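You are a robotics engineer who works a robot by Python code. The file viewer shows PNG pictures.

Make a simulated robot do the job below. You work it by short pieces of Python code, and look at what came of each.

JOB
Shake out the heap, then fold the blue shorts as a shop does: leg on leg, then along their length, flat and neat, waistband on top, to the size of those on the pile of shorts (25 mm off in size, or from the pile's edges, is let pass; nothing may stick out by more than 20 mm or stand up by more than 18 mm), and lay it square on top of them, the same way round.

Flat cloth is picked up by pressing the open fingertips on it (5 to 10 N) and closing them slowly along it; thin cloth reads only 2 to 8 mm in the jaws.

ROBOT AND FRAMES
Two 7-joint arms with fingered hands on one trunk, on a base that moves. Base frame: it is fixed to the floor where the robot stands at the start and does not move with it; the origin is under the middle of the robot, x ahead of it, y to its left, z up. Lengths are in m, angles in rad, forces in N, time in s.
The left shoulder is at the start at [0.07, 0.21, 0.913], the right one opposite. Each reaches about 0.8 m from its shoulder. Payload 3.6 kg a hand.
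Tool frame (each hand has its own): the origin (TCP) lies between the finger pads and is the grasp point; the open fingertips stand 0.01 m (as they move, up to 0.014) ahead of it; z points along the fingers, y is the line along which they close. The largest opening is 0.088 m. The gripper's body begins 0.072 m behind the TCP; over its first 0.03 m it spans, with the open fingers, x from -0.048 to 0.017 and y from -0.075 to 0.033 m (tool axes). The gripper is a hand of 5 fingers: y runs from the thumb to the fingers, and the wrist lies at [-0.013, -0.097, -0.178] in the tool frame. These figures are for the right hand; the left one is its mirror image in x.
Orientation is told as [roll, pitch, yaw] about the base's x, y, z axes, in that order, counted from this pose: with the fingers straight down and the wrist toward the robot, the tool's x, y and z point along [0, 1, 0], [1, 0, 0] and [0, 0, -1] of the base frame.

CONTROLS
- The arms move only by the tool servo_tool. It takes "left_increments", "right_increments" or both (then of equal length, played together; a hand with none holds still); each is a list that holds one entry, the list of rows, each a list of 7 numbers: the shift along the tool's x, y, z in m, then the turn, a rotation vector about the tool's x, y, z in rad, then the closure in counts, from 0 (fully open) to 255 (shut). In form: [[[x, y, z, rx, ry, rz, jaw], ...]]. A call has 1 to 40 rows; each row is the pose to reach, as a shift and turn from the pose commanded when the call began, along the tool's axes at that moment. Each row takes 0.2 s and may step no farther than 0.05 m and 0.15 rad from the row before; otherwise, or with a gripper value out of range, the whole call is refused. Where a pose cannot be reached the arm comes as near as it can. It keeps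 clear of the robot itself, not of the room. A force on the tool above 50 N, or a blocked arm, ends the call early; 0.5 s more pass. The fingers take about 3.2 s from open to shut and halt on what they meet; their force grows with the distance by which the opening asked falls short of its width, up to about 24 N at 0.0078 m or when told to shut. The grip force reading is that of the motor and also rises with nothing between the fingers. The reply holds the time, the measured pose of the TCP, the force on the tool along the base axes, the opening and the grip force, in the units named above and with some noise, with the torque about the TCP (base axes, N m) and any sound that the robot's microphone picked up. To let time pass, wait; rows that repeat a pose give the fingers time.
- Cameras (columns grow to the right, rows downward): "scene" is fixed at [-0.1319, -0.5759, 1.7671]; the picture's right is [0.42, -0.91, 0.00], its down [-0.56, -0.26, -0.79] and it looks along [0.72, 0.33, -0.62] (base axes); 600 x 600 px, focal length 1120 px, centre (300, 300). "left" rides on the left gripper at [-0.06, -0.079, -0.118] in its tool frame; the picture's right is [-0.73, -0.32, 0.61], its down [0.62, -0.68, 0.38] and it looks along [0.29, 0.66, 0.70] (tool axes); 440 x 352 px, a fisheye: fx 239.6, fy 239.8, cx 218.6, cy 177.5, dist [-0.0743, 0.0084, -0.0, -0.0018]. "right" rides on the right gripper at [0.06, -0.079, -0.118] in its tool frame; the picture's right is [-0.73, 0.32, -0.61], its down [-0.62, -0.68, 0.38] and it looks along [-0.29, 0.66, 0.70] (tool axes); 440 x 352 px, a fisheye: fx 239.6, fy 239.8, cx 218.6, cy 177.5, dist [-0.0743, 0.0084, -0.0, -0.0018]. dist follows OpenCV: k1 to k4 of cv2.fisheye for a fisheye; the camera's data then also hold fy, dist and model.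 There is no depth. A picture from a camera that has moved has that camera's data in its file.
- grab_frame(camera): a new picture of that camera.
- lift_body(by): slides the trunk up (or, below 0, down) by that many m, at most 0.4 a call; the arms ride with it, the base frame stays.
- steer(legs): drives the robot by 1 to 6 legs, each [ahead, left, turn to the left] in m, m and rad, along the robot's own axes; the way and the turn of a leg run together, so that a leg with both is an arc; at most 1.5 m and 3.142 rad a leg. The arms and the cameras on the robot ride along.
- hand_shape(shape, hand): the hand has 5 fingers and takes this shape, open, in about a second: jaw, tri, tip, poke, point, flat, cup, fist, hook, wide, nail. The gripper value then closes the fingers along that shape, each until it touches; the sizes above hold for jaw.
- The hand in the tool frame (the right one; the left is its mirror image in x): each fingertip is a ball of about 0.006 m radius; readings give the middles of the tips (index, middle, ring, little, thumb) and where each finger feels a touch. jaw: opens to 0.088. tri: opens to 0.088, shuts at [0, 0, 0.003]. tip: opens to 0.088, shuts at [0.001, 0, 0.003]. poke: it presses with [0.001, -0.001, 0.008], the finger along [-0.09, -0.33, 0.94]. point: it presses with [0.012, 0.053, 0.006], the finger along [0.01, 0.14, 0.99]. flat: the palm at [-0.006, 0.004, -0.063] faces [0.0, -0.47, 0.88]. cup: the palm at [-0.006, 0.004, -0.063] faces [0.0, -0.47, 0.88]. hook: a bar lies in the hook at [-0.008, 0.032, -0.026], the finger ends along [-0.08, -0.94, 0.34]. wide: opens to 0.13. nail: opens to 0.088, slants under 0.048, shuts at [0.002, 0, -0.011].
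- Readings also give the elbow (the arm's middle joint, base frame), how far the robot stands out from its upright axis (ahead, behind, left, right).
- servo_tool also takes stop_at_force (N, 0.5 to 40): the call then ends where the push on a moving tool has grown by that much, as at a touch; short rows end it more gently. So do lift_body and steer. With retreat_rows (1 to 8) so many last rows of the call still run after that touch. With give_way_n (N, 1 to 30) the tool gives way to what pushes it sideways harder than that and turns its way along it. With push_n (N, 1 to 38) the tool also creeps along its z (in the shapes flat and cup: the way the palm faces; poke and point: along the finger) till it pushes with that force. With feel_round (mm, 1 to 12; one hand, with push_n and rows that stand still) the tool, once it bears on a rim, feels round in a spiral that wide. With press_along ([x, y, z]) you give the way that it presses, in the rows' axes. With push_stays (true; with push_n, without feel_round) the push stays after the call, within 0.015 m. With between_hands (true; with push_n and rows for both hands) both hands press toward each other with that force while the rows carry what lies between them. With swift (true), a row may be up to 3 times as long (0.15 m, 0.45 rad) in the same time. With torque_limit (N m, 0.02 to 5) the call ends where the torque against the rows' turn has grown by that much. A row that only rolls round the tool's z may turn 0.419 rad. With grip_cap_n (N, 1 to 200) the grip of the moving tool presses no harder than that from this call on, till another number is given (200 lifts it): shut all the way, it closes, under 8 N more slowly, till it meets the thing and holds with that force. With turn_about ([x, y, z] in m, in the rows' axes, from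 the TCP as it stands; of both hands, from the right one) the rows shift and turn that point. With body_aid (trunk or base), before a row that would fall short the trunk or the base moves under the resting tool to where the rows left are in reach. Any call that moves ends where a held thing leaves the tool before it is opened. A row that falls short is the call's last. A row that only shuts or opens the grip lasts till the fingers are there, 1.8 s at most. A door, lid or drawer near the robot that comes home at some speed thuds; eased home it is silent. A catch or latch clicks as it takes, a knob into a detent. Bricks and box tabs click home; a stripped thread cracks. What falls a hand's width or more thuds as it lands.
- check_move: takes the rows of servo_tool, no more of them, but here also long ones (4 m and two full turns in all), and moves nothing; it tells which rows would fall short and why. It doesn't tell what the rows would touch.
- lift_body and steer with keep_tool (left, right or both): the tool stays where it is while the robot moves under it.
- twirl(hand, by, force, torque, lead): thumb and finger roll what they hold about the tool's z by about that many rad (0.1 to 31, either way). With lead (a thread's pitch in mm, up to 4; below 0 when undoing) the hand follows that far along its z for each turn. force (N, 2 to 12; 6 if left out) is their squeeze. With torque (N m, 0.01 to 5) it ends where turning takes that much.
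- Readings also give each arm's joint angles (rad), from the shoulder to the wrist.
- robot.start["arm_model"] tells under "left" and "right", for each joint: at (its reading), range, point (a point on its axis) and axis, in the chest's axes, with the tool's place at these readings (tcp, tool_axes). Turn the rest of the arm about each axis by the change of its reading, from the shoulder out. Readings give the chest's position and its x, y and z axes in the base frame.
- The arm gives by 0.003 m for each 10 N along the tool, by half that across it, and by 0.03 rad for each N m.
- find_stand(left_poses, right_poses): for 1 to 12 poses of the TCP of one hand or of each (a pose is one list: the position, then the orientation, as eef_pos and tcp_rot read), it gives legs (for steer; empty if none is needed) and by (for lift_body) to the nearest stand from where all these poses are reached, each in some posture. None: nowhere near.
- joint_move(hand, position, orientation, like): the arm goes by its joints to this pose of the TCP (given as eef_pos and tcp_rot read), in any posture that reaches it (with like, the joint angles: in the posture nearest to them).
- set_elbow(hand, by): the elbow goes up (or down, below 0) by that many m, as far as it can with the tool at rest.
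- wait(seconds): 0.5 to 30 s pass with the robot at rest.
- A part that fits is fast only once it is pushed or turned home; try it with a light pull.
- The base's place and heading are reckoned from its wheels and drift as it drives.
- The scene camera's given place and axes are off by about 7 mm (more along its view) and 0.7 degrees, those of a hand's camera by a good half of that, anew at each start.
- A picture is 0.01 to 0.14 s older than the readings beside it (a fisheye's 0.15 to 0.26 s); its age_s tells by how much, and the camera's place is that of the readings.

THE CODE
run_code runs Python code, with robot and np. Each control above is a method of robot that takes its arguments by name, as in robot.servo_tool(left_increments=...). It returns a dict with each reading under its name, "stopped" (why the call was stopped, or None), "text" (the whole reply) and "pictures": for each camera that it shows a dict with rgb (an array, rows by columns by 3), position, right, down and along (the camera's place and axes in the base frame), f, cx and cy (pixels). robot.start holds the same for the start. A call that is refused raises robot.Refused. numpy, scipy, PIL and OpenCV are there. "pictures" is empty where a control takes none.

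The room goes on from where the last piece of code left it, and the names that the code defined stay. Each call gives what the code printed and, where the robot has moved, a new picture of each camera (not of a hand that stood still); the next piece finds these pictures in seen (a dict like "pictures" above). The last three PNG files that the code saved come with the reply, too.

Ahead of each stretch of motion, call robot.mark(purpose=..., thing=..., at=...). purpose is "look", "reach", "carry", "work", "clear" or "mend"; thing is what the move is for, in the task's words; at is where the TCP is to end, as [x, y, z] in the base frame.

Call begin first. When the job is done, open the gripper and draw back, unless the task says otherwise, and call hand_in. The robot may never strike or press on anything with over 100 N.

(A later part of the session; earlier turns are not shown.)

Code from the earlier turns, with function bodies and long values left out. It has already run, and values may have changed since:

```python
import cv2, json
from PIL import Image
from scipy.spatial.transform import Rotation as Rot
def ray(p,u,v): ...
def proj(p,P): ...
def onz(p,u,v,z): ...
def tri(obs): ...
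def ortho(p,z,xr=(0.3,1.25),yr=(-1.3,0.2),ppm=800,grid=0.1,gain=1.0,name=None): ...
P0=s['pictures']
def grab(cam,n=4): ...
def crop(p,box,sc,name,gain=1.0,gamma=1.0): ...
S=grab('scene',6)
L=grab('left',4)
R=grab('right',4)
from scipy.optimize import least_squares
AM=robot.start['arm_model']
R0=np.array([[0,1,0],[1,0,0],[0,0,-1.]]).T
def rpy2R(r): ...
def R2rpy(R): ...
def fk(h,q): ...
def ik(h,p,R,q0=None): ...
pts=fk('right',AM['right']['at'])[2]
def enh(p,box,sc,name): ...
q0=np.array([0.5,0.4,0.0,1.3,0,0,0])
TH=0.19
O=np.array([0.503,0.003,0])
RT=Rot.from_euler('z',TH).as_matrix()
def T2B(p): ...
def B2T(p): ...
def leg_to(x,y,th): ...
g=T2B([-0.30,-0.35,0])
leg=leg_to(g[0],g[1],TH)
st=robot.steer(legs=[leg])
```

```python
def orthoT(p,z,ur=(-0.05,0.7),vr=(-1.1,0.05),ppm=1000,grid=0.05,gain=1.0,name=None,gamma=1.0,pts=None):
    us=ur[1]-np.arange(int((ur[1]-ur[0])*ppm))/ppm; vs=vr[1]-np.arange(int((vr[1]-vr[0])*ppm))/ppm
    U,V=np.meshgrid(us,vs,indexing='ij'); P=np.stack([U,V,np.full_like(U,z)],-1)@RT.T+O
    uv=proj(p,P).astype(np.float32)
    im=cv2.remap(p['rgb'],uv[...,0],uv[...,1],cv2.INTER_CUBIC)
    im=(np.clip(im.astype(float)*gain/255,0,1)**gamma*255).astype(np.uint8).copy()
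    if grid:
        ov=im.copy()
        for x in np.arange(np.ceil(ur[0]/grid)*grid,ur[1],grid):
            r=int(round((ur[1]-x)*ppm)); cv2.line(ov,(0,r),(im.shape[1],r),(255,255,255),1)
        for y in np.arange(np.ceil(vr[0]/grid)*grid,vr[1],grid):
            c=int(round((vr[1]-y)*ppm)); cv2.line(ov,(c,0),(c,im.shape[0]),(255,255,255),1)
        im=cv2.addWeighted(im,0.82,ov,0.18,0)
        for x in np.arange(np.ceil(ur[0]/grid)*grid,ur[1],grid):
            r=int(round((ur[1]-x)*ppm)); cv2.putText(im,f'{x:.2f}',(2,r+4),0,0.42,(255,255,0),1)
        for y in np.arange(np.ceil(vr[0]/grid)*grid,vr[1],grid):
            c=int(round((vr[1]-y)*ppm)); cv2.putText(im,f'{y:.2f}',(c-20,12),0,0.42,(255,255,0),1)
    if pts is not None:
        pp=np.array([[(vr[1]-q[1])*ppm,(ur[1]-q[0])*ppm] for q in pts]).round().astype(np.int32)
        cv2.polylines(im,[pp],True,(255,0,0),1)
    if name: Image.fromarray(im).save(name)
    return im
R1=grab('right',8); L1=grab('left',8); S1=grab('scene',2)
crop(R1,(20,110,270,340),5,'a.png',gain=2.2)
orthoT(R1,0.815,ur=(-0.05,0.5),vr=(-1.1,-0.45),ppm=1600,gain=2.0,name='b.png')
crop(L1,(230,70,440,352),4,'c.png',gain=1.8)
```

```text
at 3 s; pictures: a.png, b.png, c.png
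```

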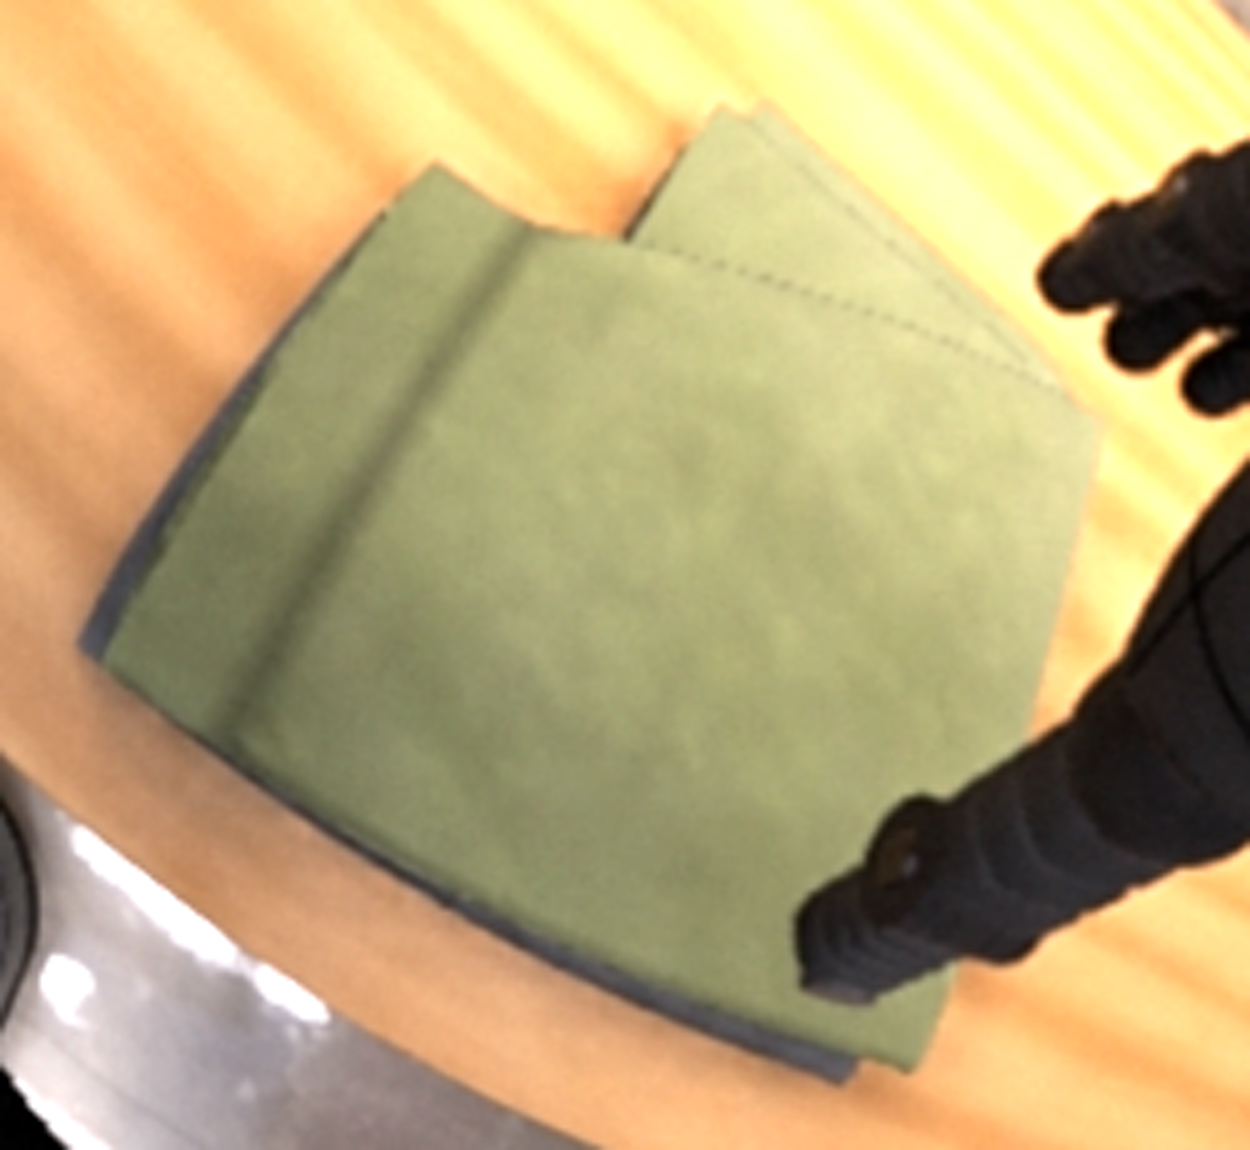

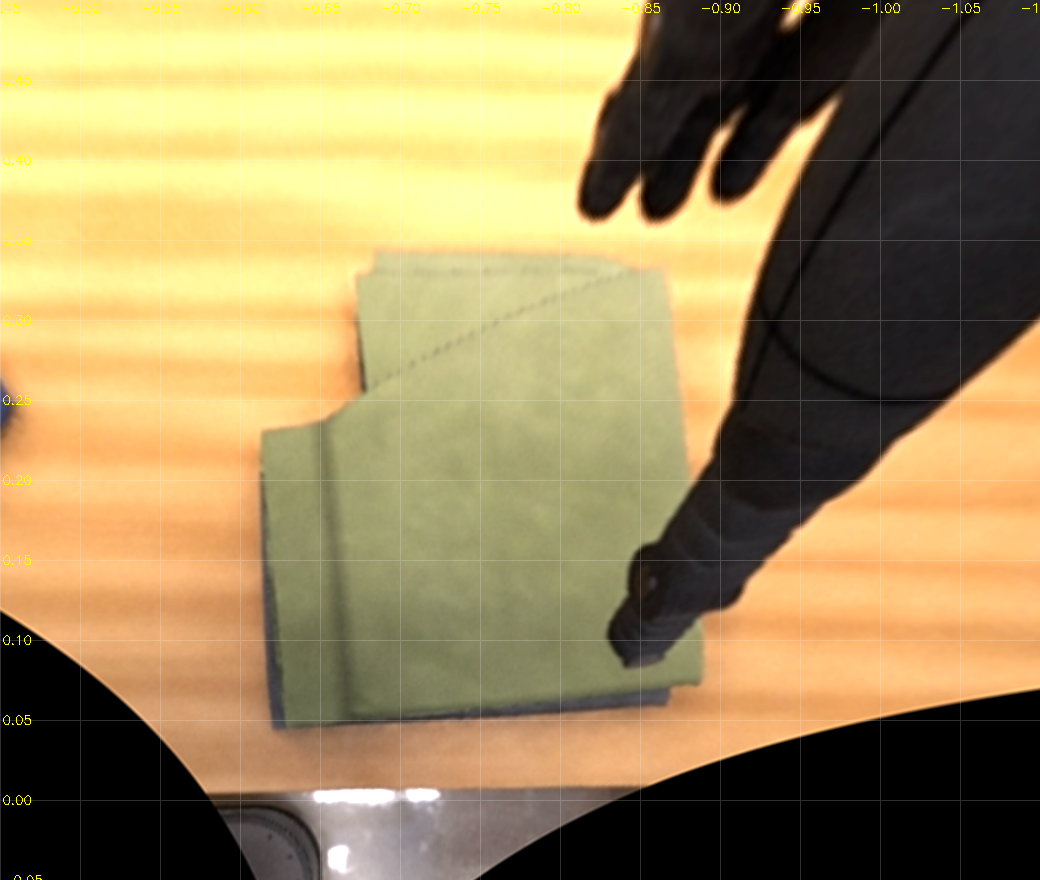

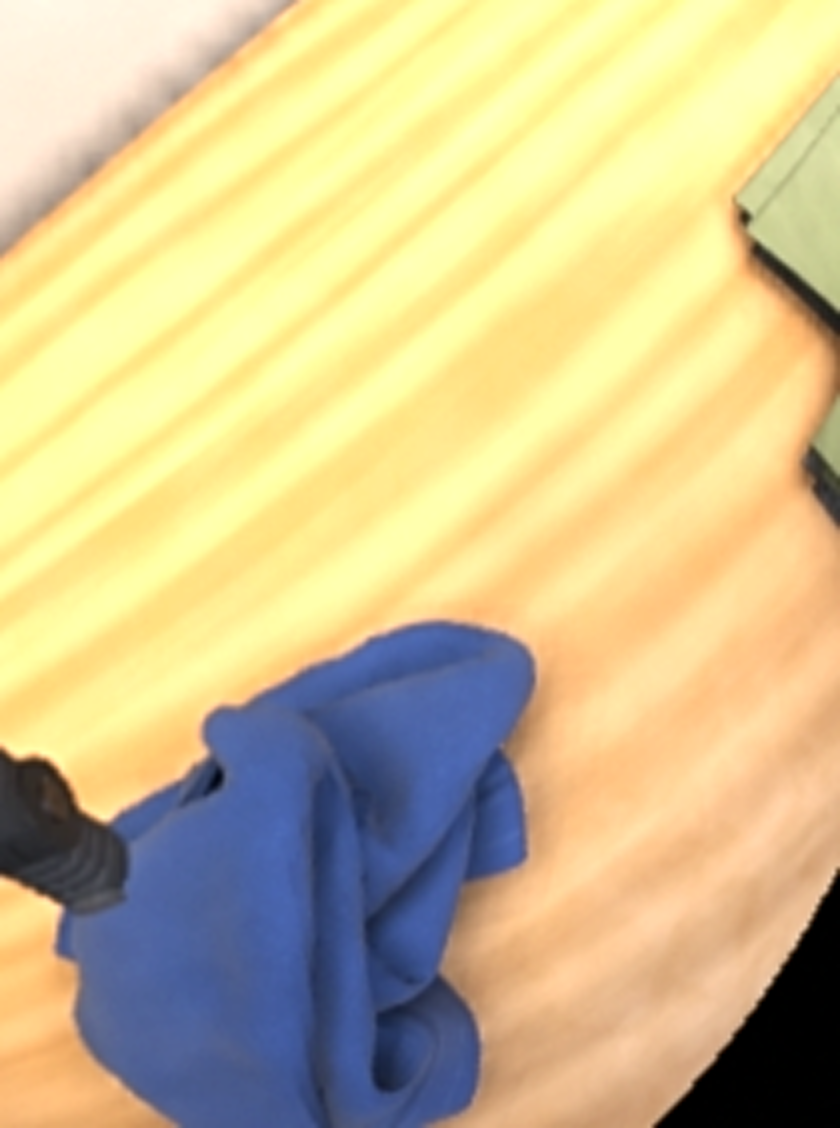

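```python
def chest(s=None):
    s=s or st
    return np.array(s['chest position']),np.array(s['chest axes']).T
def RTool(yaw=0,pitch=0,roll=0):
    # orientation in table frame -> base
    return RT@Rot.from_euler('xyz',[roll,pitch,yaw]).as_matrix()@R0
def ikB(h,pB,RB,q0,dz=0,dxy=(0,0)):
    c,C=chest(); c=c+np.array([0,0,dz])+RT@np.array([dxy[0],dxy[1],0])
    return ik(h,C.T@(pB-c),C.T@RB,np.array(q0))
qn=np.array([0.2,0.7,0.0,1.5,0.6,-0.9,0.0])
for dz in (0.2,0.3):
  for h,p in (('left',[0.12,-0.14,1.02]),('right',[0.12,-0.46,1.02]),('left',[0.12,-0.14,0.8]),('right',[0.12,-0.46,0.8]),('left',[0.05,-0.14,0.8]),('left',[0.42,-0.14,0.8]),('left',[0.3,-0.14,1.35])):
    q,e=ikB(h,T2B(p),RTool(),qn,dz); print(dz,h,p,q.round(2),round(e,4), fk(h,q)[2][3].round(2))
```

```text
0.2 left [0.12, -0.14, 1.02] [ 2.09  1.22 -1.79  2.42  1.29 -1.38  1.23] 0.0 [0.19 0.49 0.06]
0.2 right [0.12, -0.46, 1.02] [ 2.16  0.76 -1.85  2.36  1.32 -1.38  1.64] 0.0 [ 0.27 -0.4   0.13]
0.2 left [0.12, -0.14, 0.8] [ 0.25  0.98 -0.62  2.34  0.42 -1.38  0.97] 0.0 [ 0.14  0.46 -0.17]
0.2 right [0.12, -0.46, 0.8] [ 1.46  0.72 -1.98  2.29  0.52 -1.38  1.82] 0.0 [ 0.31 -0.39 -0.04]
0.2 left [0.05, -0.14, 0.8] [ 0.77  1.27 -1.36  2.48  0.39 -1.23  1.37] 0.0192 [ 0.15  0.5  -0.08]
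0.2 left [0.42, -0.14, 0.8] [ 0.96  0.22 -0.45  0.85  0.38 -1.08  0.19] 0.0 [ 0.33  0.27 -0.15]
0.2 left [0.3, -0.14, 1.35] [ 2.59  0.22 -2.54  0.64  2.5  -1.38  0.16] 0.0099 [0.25 0.26 0.25]
0.3 left [0.12, -0.14, 1.02] [ 1.34  1.25 -1.38  2.47  0.89 -1.38  1.26] 0.0 [ 0.19  0.49 -0.02]
0.3 right [0.12, -0.46, 1.02] [ 1.88  0.74 -1.95  2.41  0.94 -1.38  1.79] 0.0 [ 0.31 -0.4   0.07]
0.3 left [0.12, -0.14, 0.8] [-0.17  0.42 -0.2   2.11  0.14 -1.23  0.4 ] 0.0 [ 0.05  0.33 -0.28]
0.3 right [0.12, -0.46, 0.8] [-0.09  0.15 -0.43  2.07 -0.19 -1.34  0.47] 0.0 [ 0.07 -0.24 -0.31]
0.3 left [0.05, -0.14, 0.8] [-0.41  0.53 -0.21  2.3   0.07 -1.17  0.54] 0.0 [-0.01  0.36 -0.26]
0.3 left [0.42, -0.14, 0.8] [ 1.03  0.07 -0.29  0.29  0.29 -0.66  0.01] 0.0 [ 0.35  0.23 -0.13]
0.3 left [0.3, -0.14, 1.35] [ 2.39  0.56 -1.94  1.14  1.83 -1.38  0.53] 0.0 [0.26 0.35 0.19]
at 3 s; pictures: none, as the robot has not moved
```

```python
from scipy.spatial.transform import Slerp
JAW={'left':0,'right':0}
def pose(h,s=None):
    s=s or st
    return np.array(s[h+'_eef_pos']),rpy2R(s[h+'_tcp_rot'])
def poseT(h,s=None):
    p,R=pose(h,s); e=Rot.from_matrix(RT.T@R@R0.T).as_euler('xyz'); return B2T(p).round(4),e[::-1].round(3)
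def show(s=None):
    s=s or st
    print('t',s['time'],'stopped',s['stopped'])
    for h in ('left','right'):
        p,e=poseT(h,s); print(h,'T',p,'ypr',e,'F',np.round(RT.T@np.array(s[h+'_wrist_force']),1),'open',s[h+'_opening'],'gf',s[h+'_grip_force'],'q',s[h+'_joint angles'])
    known=('time','left_','right_','trunk','robot x','stands','chest')
    for l in s['text'].split('\n'):
        if not l.startswith(known) or 'touch' in l: print('  >',l)
def path(h,wps,jaw0=None):
    """wps: list of (posT, (yaw,pitch,roll) or R(base) or None, jaw or None, nrows). returns list of (pB,RB,jaw)"""
    p,R=pose(h); j=JAW[h] if jaw0 is None else jaw0; out=[]
    for (pt,o,jw,n) in wps:
        p1=p if pt is None else T2B(pt)
        R1=R if o is None else (o if np.shape(o)==(3,3) else RTool(*o))
        j1=j if jw is None else jw
        sl=Slerp([0,1],Rot.from_matrix([R,R1]))
        for i in range(1,n+1):
            a=i/n; out.append((p+(p1-p)*a,sl(a).as_matrix(),j+(j1-j)*a))
        p,R,j=p1,R1,j1
    return out
def smooth(h,pa,k=1):
    P=np.array([pose(h)[0]]+[a[0] for a in pa])
    for _ in range(k): P[1:-1]=0.25*P[:-2]+0.5*P[1:-1]+0.25*P[2:]
    return [(P[i+1],a[1],a[2]) for i,a in enumerate(pa)]
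def rows(h,pa):
    p0,Rr=pose(h)
    return [[*map(float,Rr.T@(p-p0)),*map(float,Rot.from_matrix(Rr.T@R).as_rotvec()),int(round(j))] for p,R,j in pa]
def args(left,right):
    a={}
    n=max(len(left or []),len(right or []))
    for h,pa in (('left',left),('right',right)):
        if pa: a[h+'_increments']=[rows(h,pa+[pa[-1]]*(n-len(pa)))]
    return a
def chk(left=None,right=None):
    r=robot.check_move(**args(left,right)); print(r['text']); return r
def go(left=None,right=None,quiet=False,**kw):
    global st
    st=robot.servo_tool(**args(left,right),**kw)
    for h,pa in (('left',left),('right',right)):
        if pa: JAW[h]=pa[-1][2]
    if not quiet: show()
    return st
def mark(purpose,thing,atT): robot.mark(purpose=purpose,thing=thing,at=[float(x) for x in T2B(atT)])
mark('reach','heap of blue shorts',[0.16,-0.46,1.0])
st=robot.lift_body(by=0.28,keep_tool='both'); show(); print(st['chest position'])
```

```text
t 7.7 stopped None
left T [ 0.2705 -0.3608  1.1055] ypr [0.004 0.002 0.002] F [0.4 0.1 0.2] open 0.0877 gf 0.1 q [2.515, -0.077, -2.56, 1.611, -1.096, 0.606, -1.869]
right T [ 0.1097 -0.7373  1.0102] ypr [0.006 0.002 0.002] F [0.2 0.3 0.5] open 0.0877 gf 0.0 q [0.496, 1.897, -0.674, 2.297, 1.229, -0.744, 0.784]
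[0.2809, -0.4066, 1.1906]
at 8 s; pictures: scene
```

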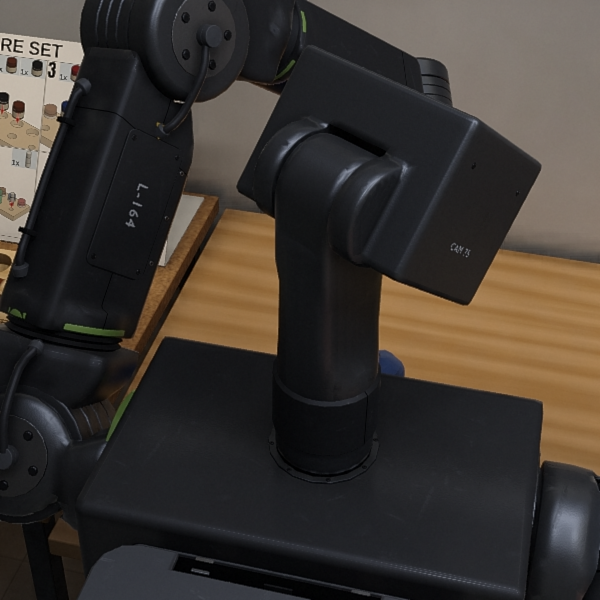

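```python
def tcpT(h,q):
    c,C=chest(); P,R,pts=fk(h,q); return B2T(c+C@P),B2T(c+C@pts[3])
qc=np.array(st['left_joint angles'])
tgt=[0.17,-0.13,1.0]
for q0 in ([0.8,1.1,-0.9,2.2,0.9,-1.2,0.9],[0.3,0.9,-0.5,2.2,0.9,-1.2,0.6]):
    q,e=ikB('left',T2B(tgt),RTool(),q0); print(q.round(2),e)
    for a in np.linspace(0,1,6): print([x.round(2) for x in tcpT('left',qc+(q-qc)*a)])
chk(left=path('left',[(tgt,(0,0,0),None,8)]),right=path('right',[([0.17,-0.47,1.0],(0,0,0),None,8)]))
```

```text
[ 1.18  1.16 -1.17  2.28  0.91 -1.38  1.09] 4.7349255713165835e-06
[array([ 0.27, -0.36,  1.11]), array([-0.03, -0.19,  1.42])]
[array([ 0.2 , -0.5 ,  1.11]), array([ 0.02, -0.12,  1.37])]
[array([ 0.24, -0.48,  1.18]), array([ 0.04, -0.05,  1.3 ])]
[array([ 0.29, -0.36,  1.16]), array([0.03, 0.02, 1.22])]
[array([ 0.27, -0.23,  1.07]), array([-0.02,  0.08,  1.17])]
[array([ 0.17, -0.13,  1.  ]), array([-0.09,  0.12,  1.15])]
[ 1.18  1.16 -1.17  2.28  0.91 -1.38  1.09] 1.132990323580374e-05
[array([ 0.27, -0.36,  1.11]), array([-0.03, -0.19,  1.42])]
[array([ 0.2 , -0.5 ,  1.11]), array([ 0.02, -0.12,  1.37])]
[array([ 0.24, -0.48,  1.18]), array([ 0.04, -0.05,  1.3 ])]
[array([ 0.29, -0.36,  1.16]), array([0.03, 0.02, 1.22])]
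[array([ 0.27, -0.23,  1.07]), array([-0.02,  0.08,  1.17])]
[array([ 0.17, -0.13,  1.  ]), array([-0.09,  0.12,  1.15])]
every row is in reach
left fingertips at the last pose, as now bent (base frame): [[0.742, -0.087, 0.999], [0.741, -0.073, 0.998], [0.738, -0.059, 1.001], [0.734, -0.047, 1.017], [0.644, -0.101, 1.0]]
right fingertips at the last pose, as now bent (base frame): [[0.805, -0.412, 1.0], [0.809, -0.425, 0.999], [0.812, -0.439, 1.002], [0.812, -0.452, 1.018], [0.709, -0.435, 1.001]]
at 8 s; pictures: scene
```

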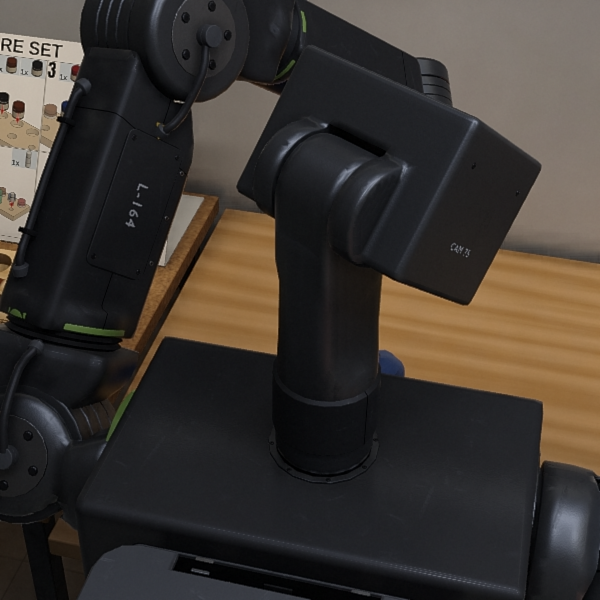

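```python
def jmove(h,pT,o,like):
    global st
    R=RTool(*o); q,e=ikB(h,T2B(pT),R,like)
    st=robot.joint_move(hand=h,position=[float(x) for x in T2B(pT)],orientation=[float(x) for x in R2rpy(R)],like=[float(x) for x in q]); show()
mark('reach','heap of blue shorts',[0.15,-0.15,0.94])
jmove('left',[0.15,-0.15,0.94],(0,0,0),[0.4,0.9,-0.6,2.2,0.7,-1.2,0.7])
mark('reach','heap of blue shorts',[0.17,-0.48,0.93])
go(right=path('right',[([0.17,-0.48,0.93],(0,0,0),None,8)]))
R2=grab('right',8); L2=grab('left',8)
crop(R2,(0,0,300,352),4,'a.png',gain=2.0); crop(L2,(140,0,440,352),4,'b.png',gain=1.8)
```

```text
t 11.4 stopped None
left T [ 0.1502 -0.1502  0.9398] ypr [-0.     0.     0.004] F [ 0.1 -0.1  0.1] open 0.0877 gf 0.0 q [0.883, 1.1, -1.091, 2.328, 0.663, -1.393, 1.162]
right T [ 0.1098 -0.7371  1.0112] ypr [0.004 0.002 0.002] F [-0.4  0.1  0.6] open 0.0877 gf 0.1 q [0.494, 1.895, -0.679, 2.292, 1.223, -0.74, 0.784]
t 13.9 stopped None
left T [ 0.1502 -0.1493  0.9396] ypr [-0.     0.     0.004] F [0.2 0.2 0. ] open 0.0877 gf 0.0 q [0.883, 1.101, -1.091, 2.332, 0.663, -1.395, 1.164]
right T [ 0.1698 -0.4794  0.9303] ypr [0.004 0.002 0.   ] F [-0.2 -0.2  0.3] open 0.0877 gf 0.0 q [1.34, 0.831, -1.62, 2.22, 0.668, -1.407, 1.485]
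  > right joints allow a turn about the tool's z of: [1.92, -2.967]
at 14 s; pictures: scene, right, left, a.png, b.png
```

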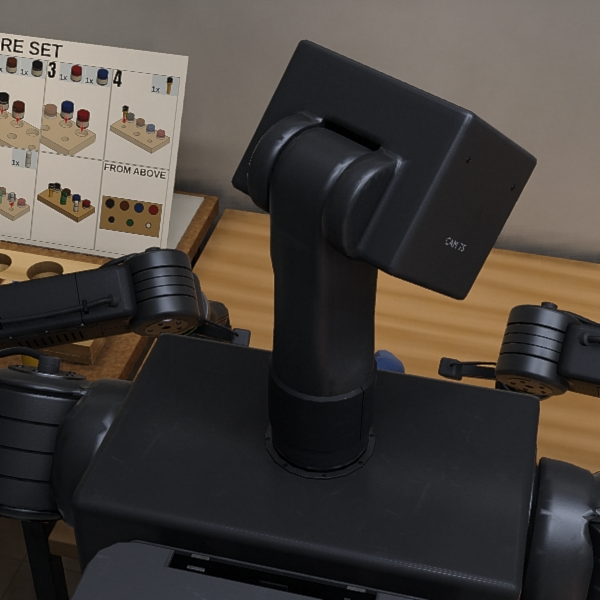

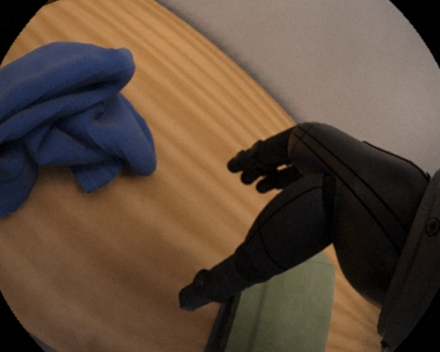

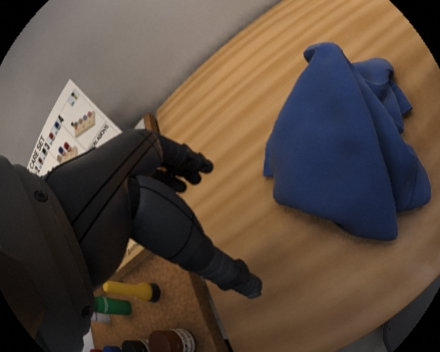

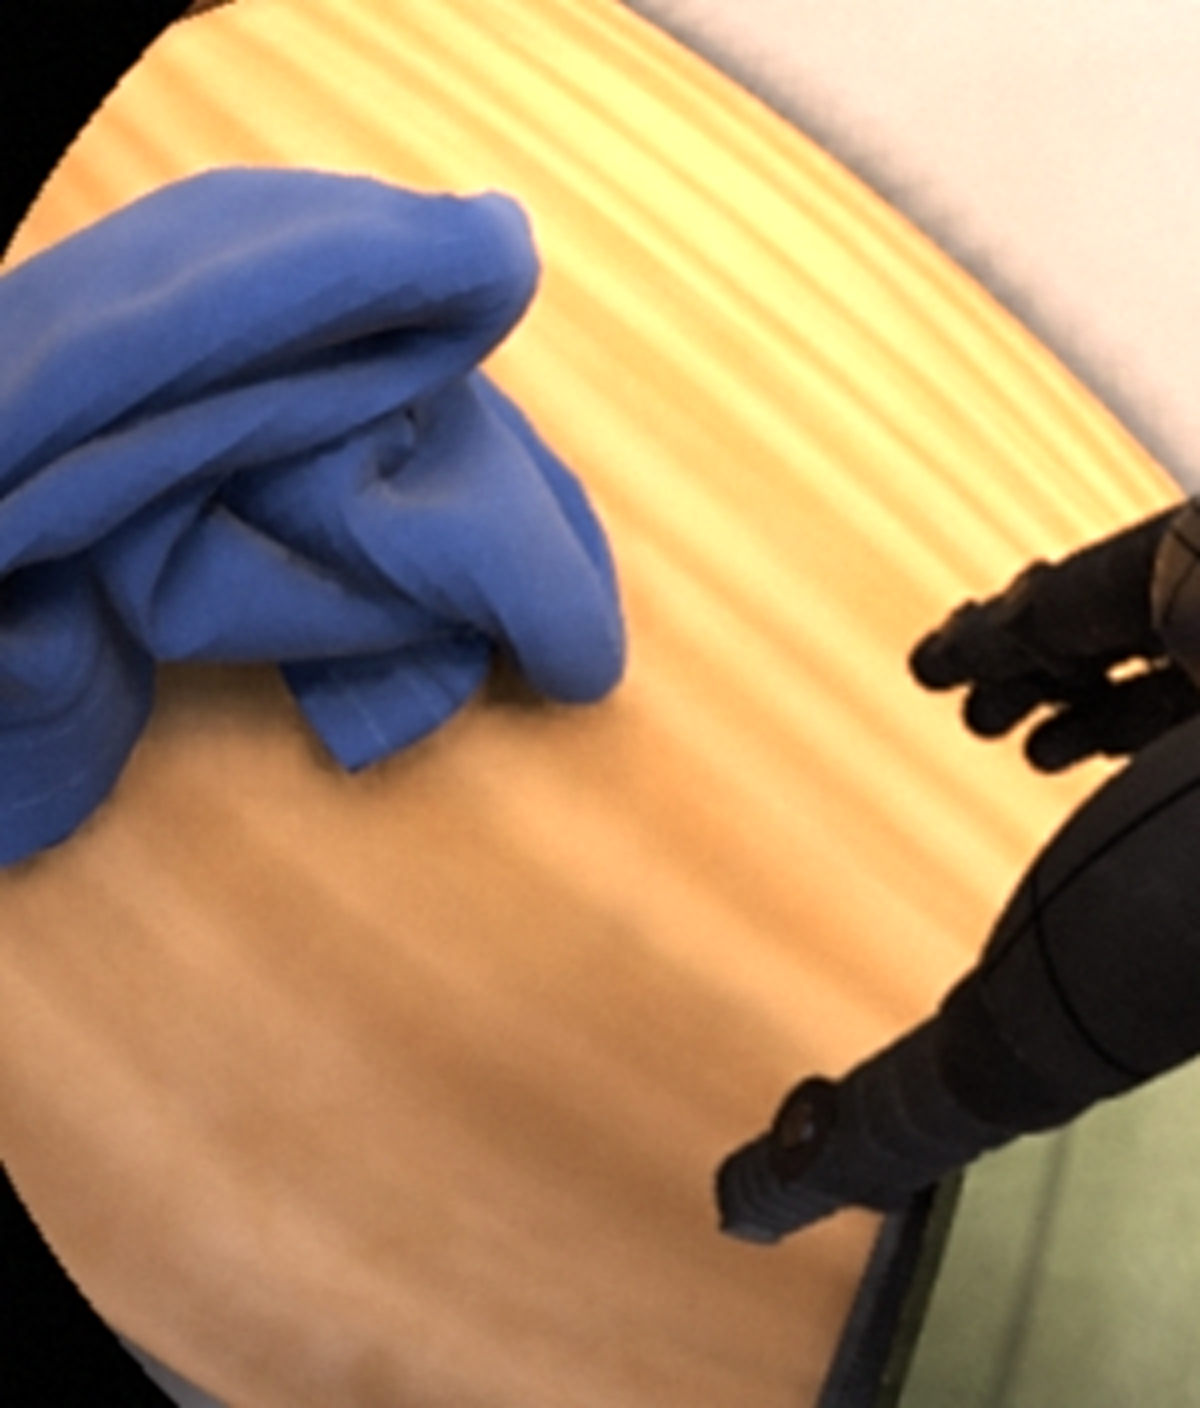

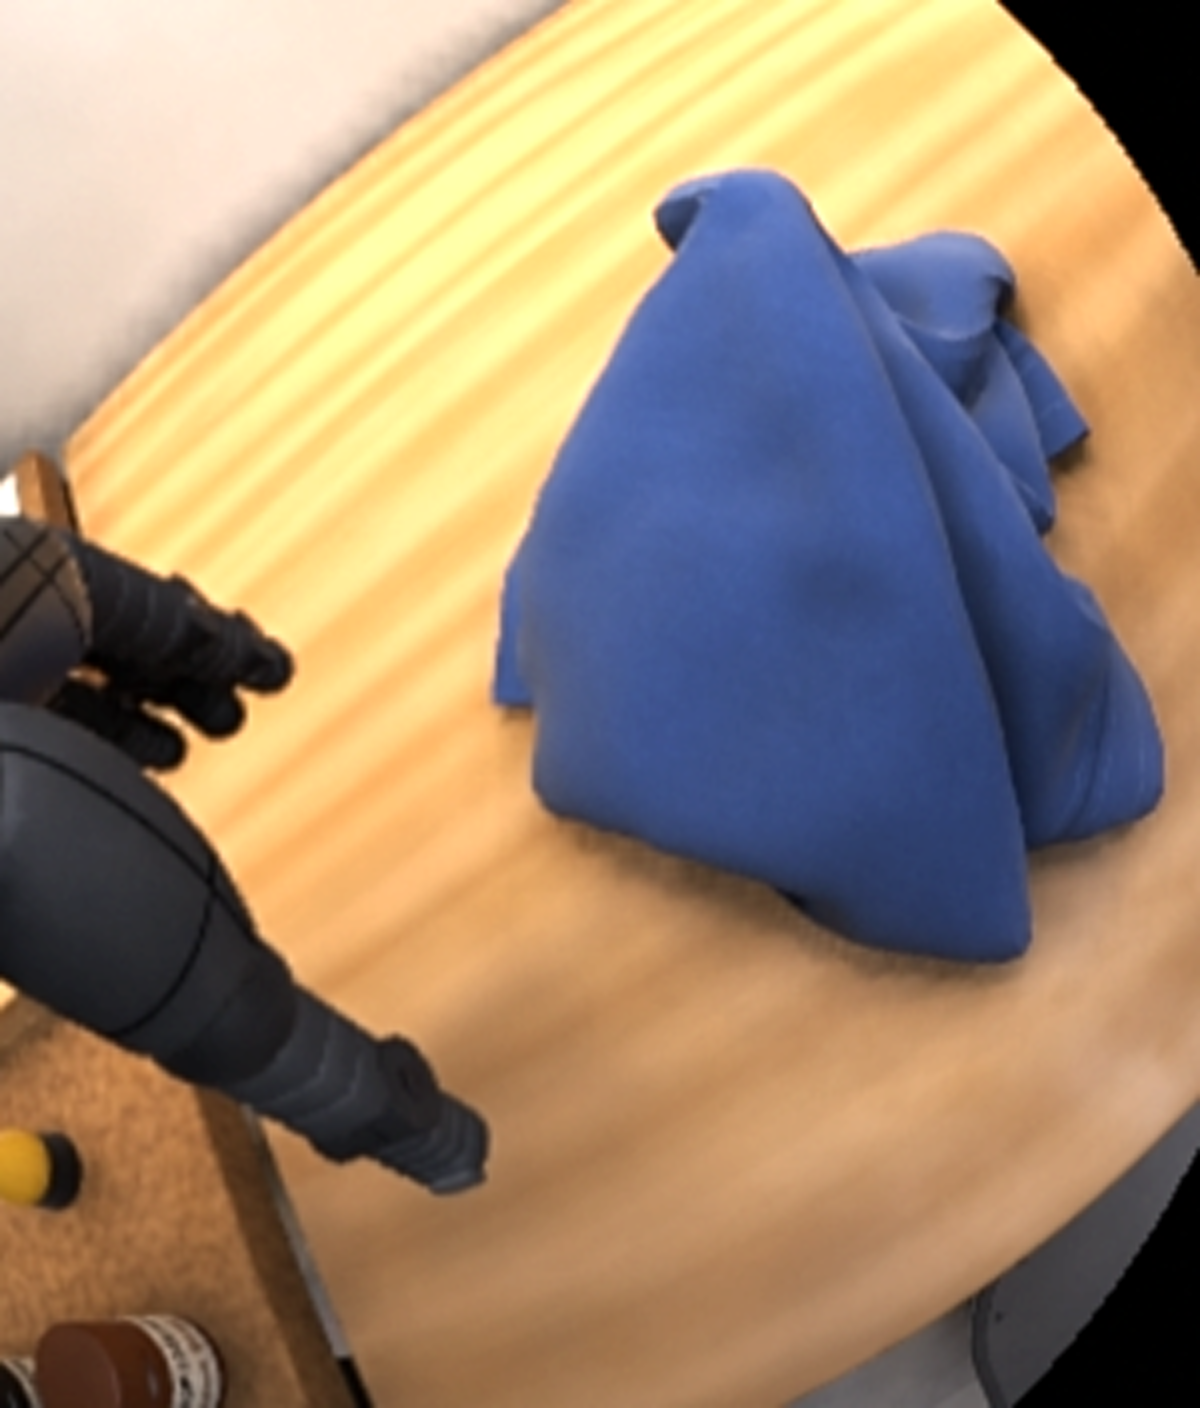

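```python
def grabf(cam,n=20):
    ims=[]
    for i in range(n):
        r=robot.grab_frame(camera=cam); p=dict(r['pictures'][cam]); ims.append(p['rgb'].astype(np.float32))
    p['f32']=np.mean(ims,0); p['rgb']=p['f32'].round().astype(np.uint8); return p
def detail(p,box,sc,name,k=4.0):
    a=p.get('f32',p['rgb'].astype(np.float32))[box[1]:box[3],box[0]:box[2]]
    g=np.log(a.mean(2)+3); g=cv2.resize(g,None,fx=sc,fy=sc,interpolation=cv2.INTER_CUBIC)
    d=g-cv2.GaussianBlur(g,(0,0),3*sc)
    Image.fromarray(np.clip(128+d*k*128+(g-g.mean())*40,0,255).astype(np.uint8)).save(name)
import time
t0=time.time(); R2=grabf('right',24); L2=grabf('left',24); print(time.time()-t0)
detail(R2,(0,90,170,230),7,'a.png',6); detail(L2,(340,50,440,250),6,'b.png',6); detail(S,(330,390,480,520),7,'c.png',6)
```

```text
9.700578212738037
at 14 s; pictures: a.png, b.png, c.png
```

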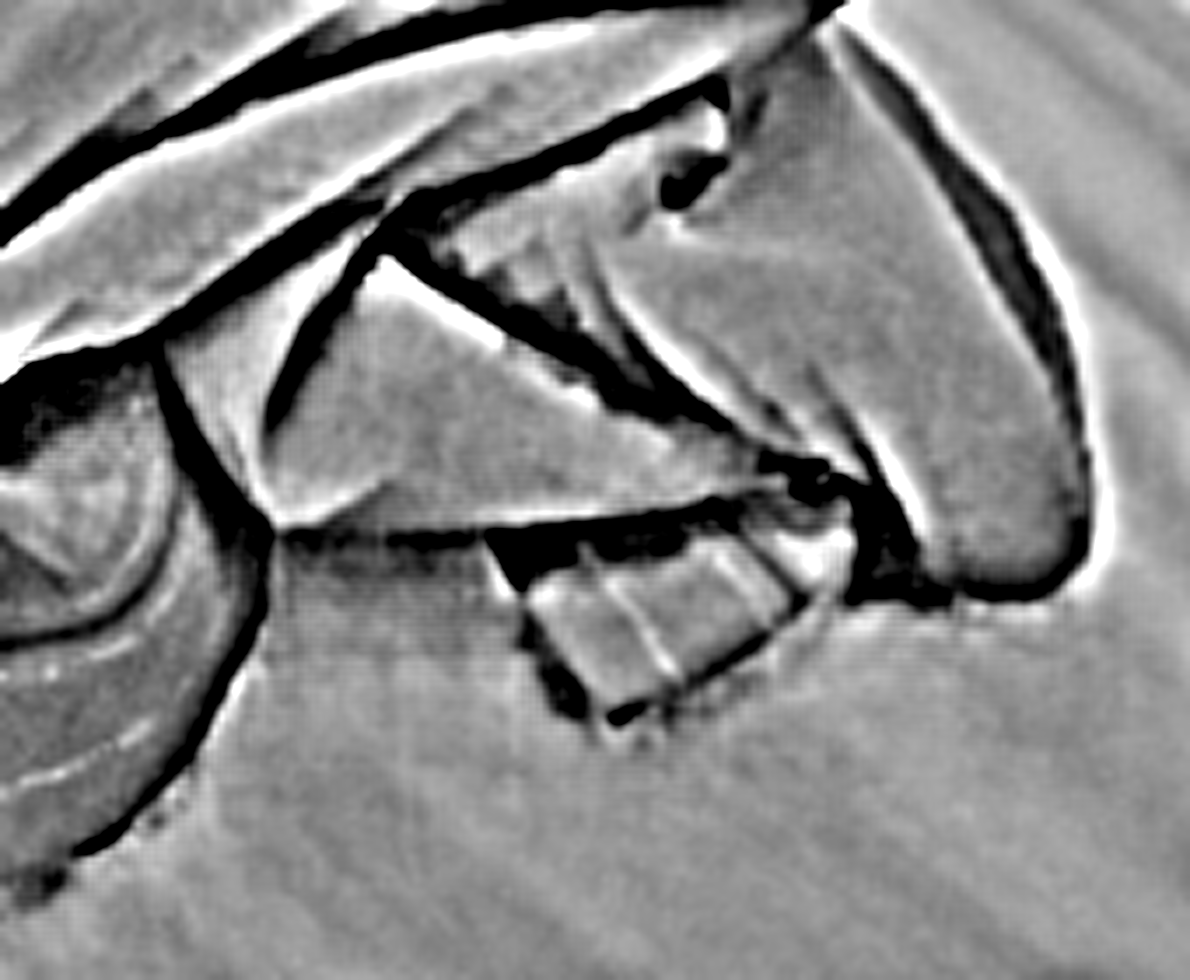

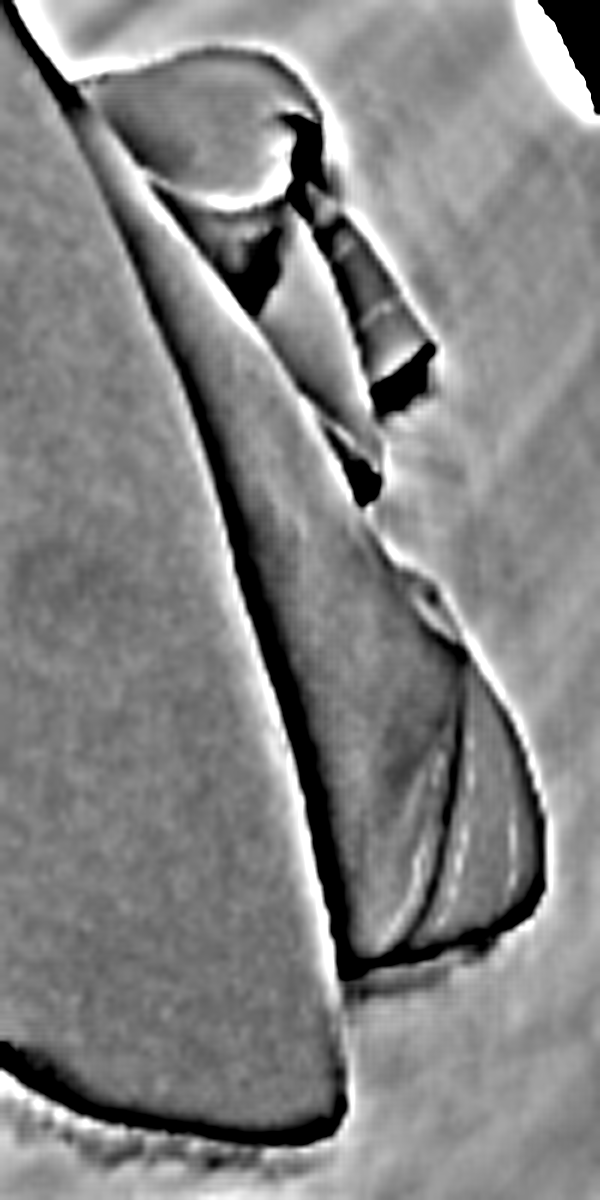

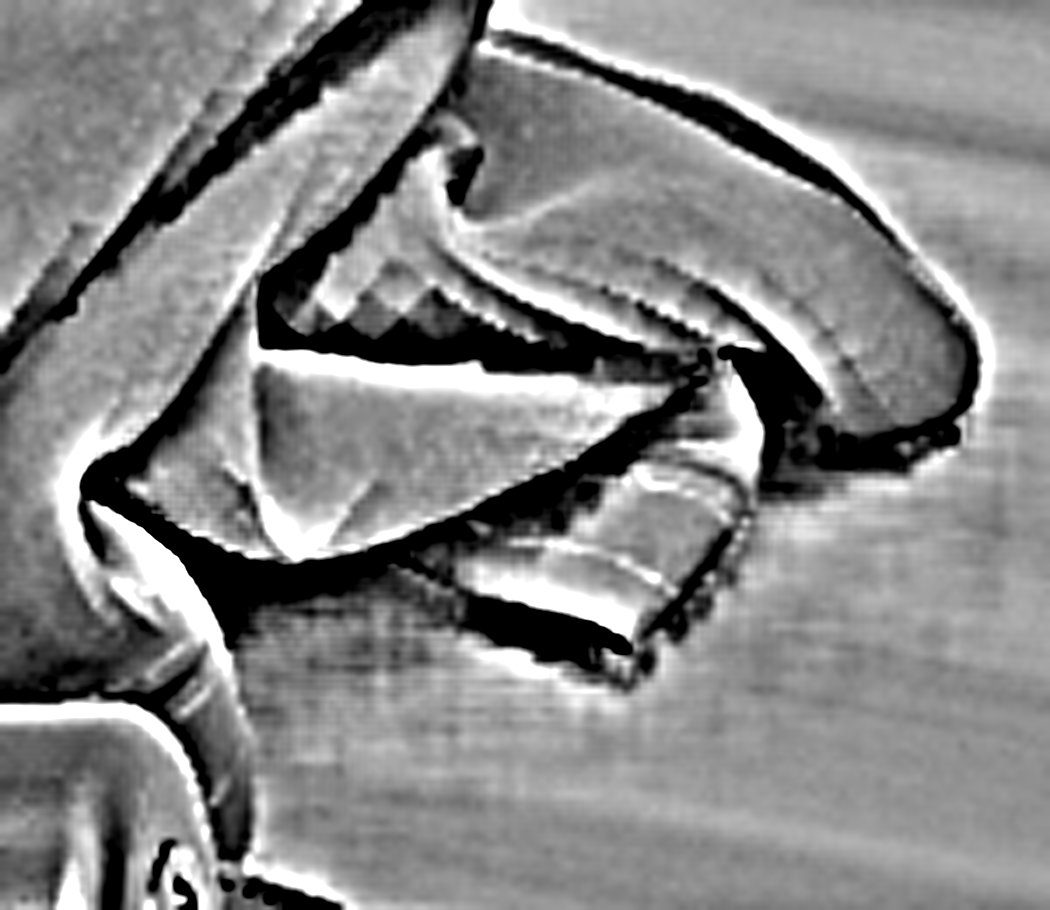

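```python
def triT(obs):
    P,e=tri(obs); return B2T(P).round(4),e
print('corner',triT([(R2,612/7,90+715/7),(L2,340+436/6,50+346/6)]))
print('corner+L1',triT([(R2,612/7,90+715/7),(L2,340+436/6,50+346/6),(L1,230+525/4,70+862/4)]))
print('corner S',triT([(R2,612/7,90+715/7),(L2,340+436/6,50+346/6),(S,330+632/7,390+648/7)]))
print('line1 end',triT([(R2,680/7,90+685/7),(L2,340+405/6,50+297/6)]))
print('groove end',triT([(R2,803/7,90+597/7),(L2,340+345/6,50+220/6)]))
print('fold tip',triT([(R2,272/7,90+533/7),(L2,340+378/6,50+470/6)]))
for k,p in (('a',R2),('b',L2),('c',L1)): orthoT(p,0.805,ur=(0.03,0.40),vr=(-0.48,-0.10),ppm=2400,grid=0.02,gain=2.0,name=k+'.png')
```

```text
corner (array([ 0.1871, -0.3904,  0.7913]), [0.0013, 0.0013])
corner+L1 (array([ 0.1888, -0.3915,  0.7887]), [0.0023, 0.001, 0.0014])
corner S (array([ 0.1835, -0.3836,  0.7914]), [0.0073, 0.0066, 0.013])
line1 end (array([ 0.2005, -0.3961,  0.7912]), [0.0022, 0.0022])
groove end (array([ 0.2266, -0.4036,  0.7927]), [0.0013, 0.0013])
fold tip (array([ 0.1617, -0.3345,  0.8233]), [0.0042, 0.0042])
at 14 s; pictures: a.png, b.png, c.png
```

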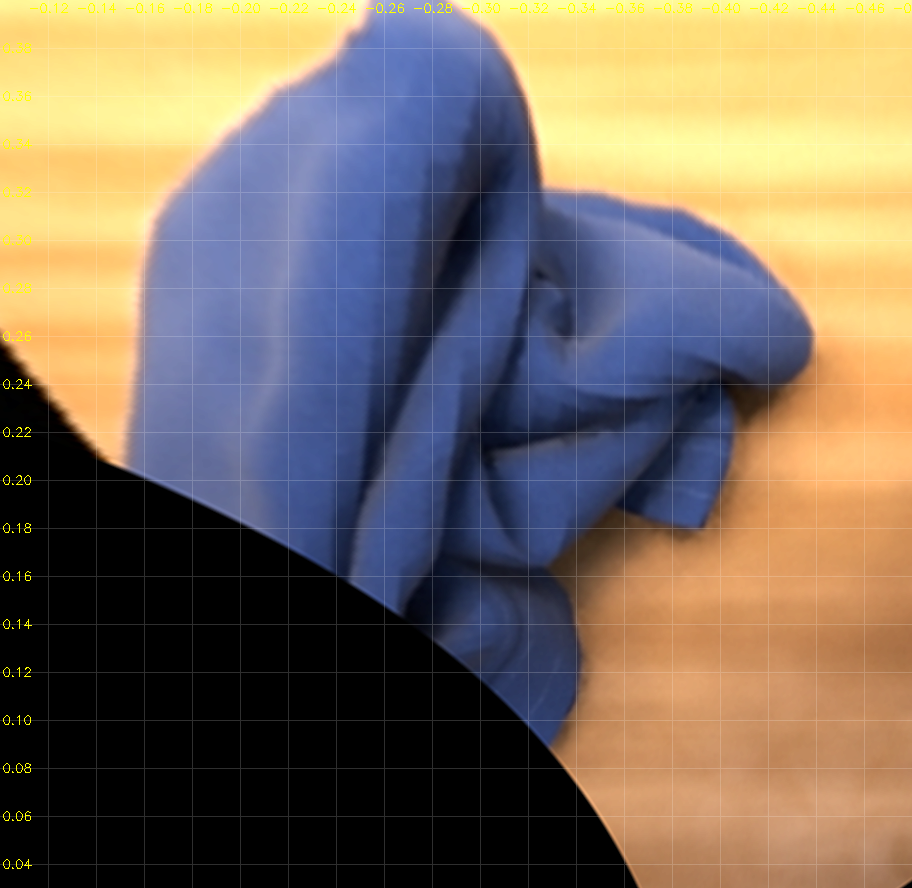

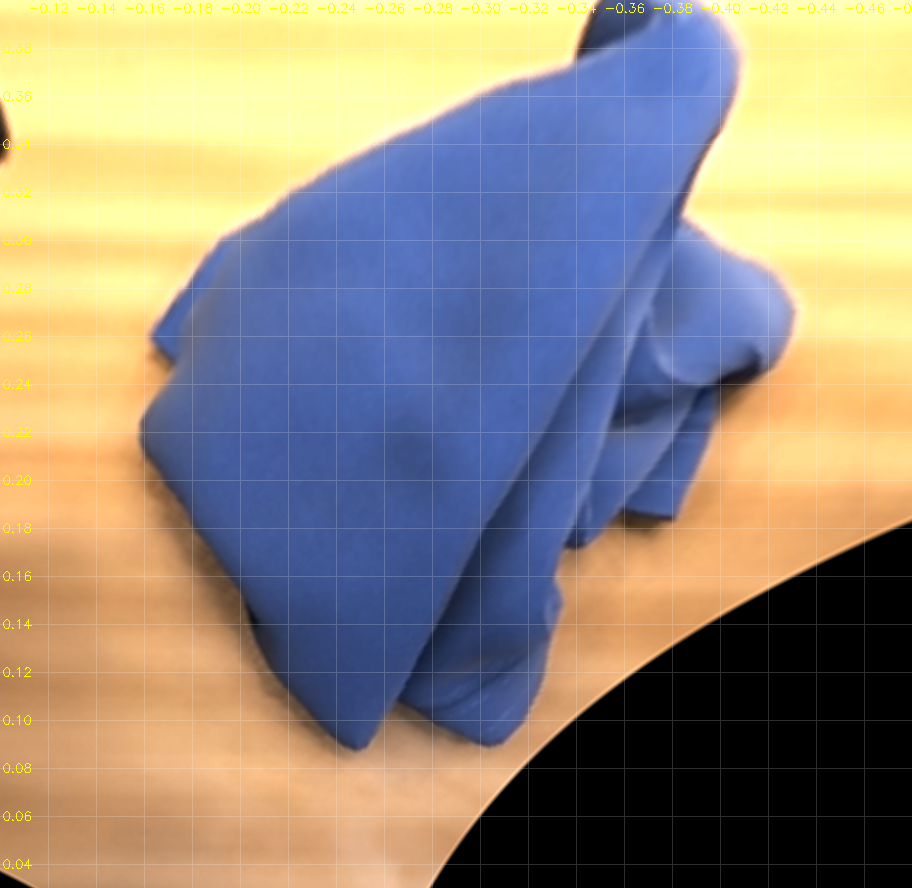

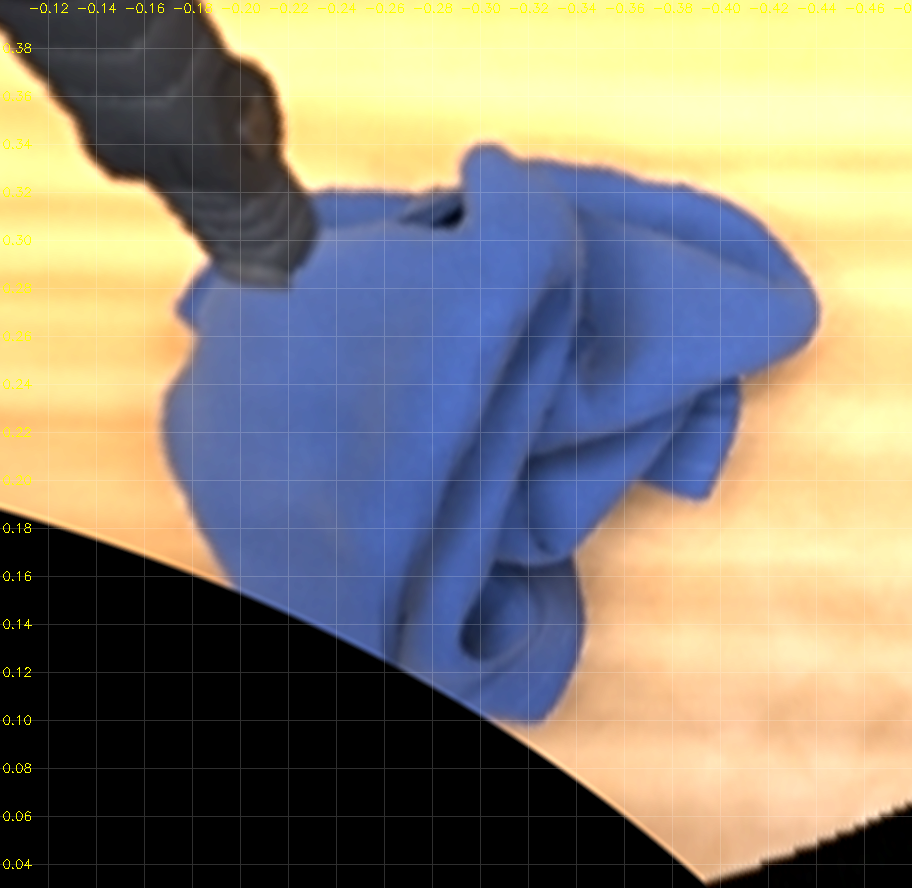

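```python
def tipsT(h):
    p,R=pose(h); return np.array([B2T(p+R@np.array(t)) for t in st[h+'_fingertips']]).round(4)
mark('reach','waistband corner of the blue shorts',[0.194,-0.385,0.80])
pa=path('right',[([0.188,-0.395,0.88],(-0.3,0,0),90,4),([0.192,-0.386,0.835],(-0.35,0,0),125,4)])
go(right=smooth('right',pa))
print(tipsT('right'))
R3=grab('right',6); L3=grab('left',6)
crop(R3,(60,80,320,340),4,'a.png',gain=2.2); crop(L3,(300,0,440,200),6,'b.png',gain=2)
```

```text
t 16.1 stopped None
left T [ 0.1501 -0.1488  0.9397] ypr [-0.     0.     0.004] F [0.6 0.1 0.4] open 0.0877 gf 0.1 q [0.885, 1.103, -1.089, 2.335, 0.665, -1.396, 1.164]
right T [ 0.1924 -0.3862  0.8353] ypr [-0.354 -0.005 -0.002] F [0.4 0.3 0.6] open 0.0433 gf 0.0 q [1.587, 0.201, -2.182, 1.789, 0.826, -1.325, 2.244]
  > right joints allow a turn about the tool's z of: [1.396, -3.142]
[[ 0.22   -0.3917  0.833 ]
 [ 0.216  -0.4039  0.8324]
 [ 0.2116 -0.4173  0.8356]
 [ 0.2078 -0.4301  0.8455]
 [ 0.1661 -0.376   0.8332]]
at 16 s; pictures: scene, right, a.png, b.png
```

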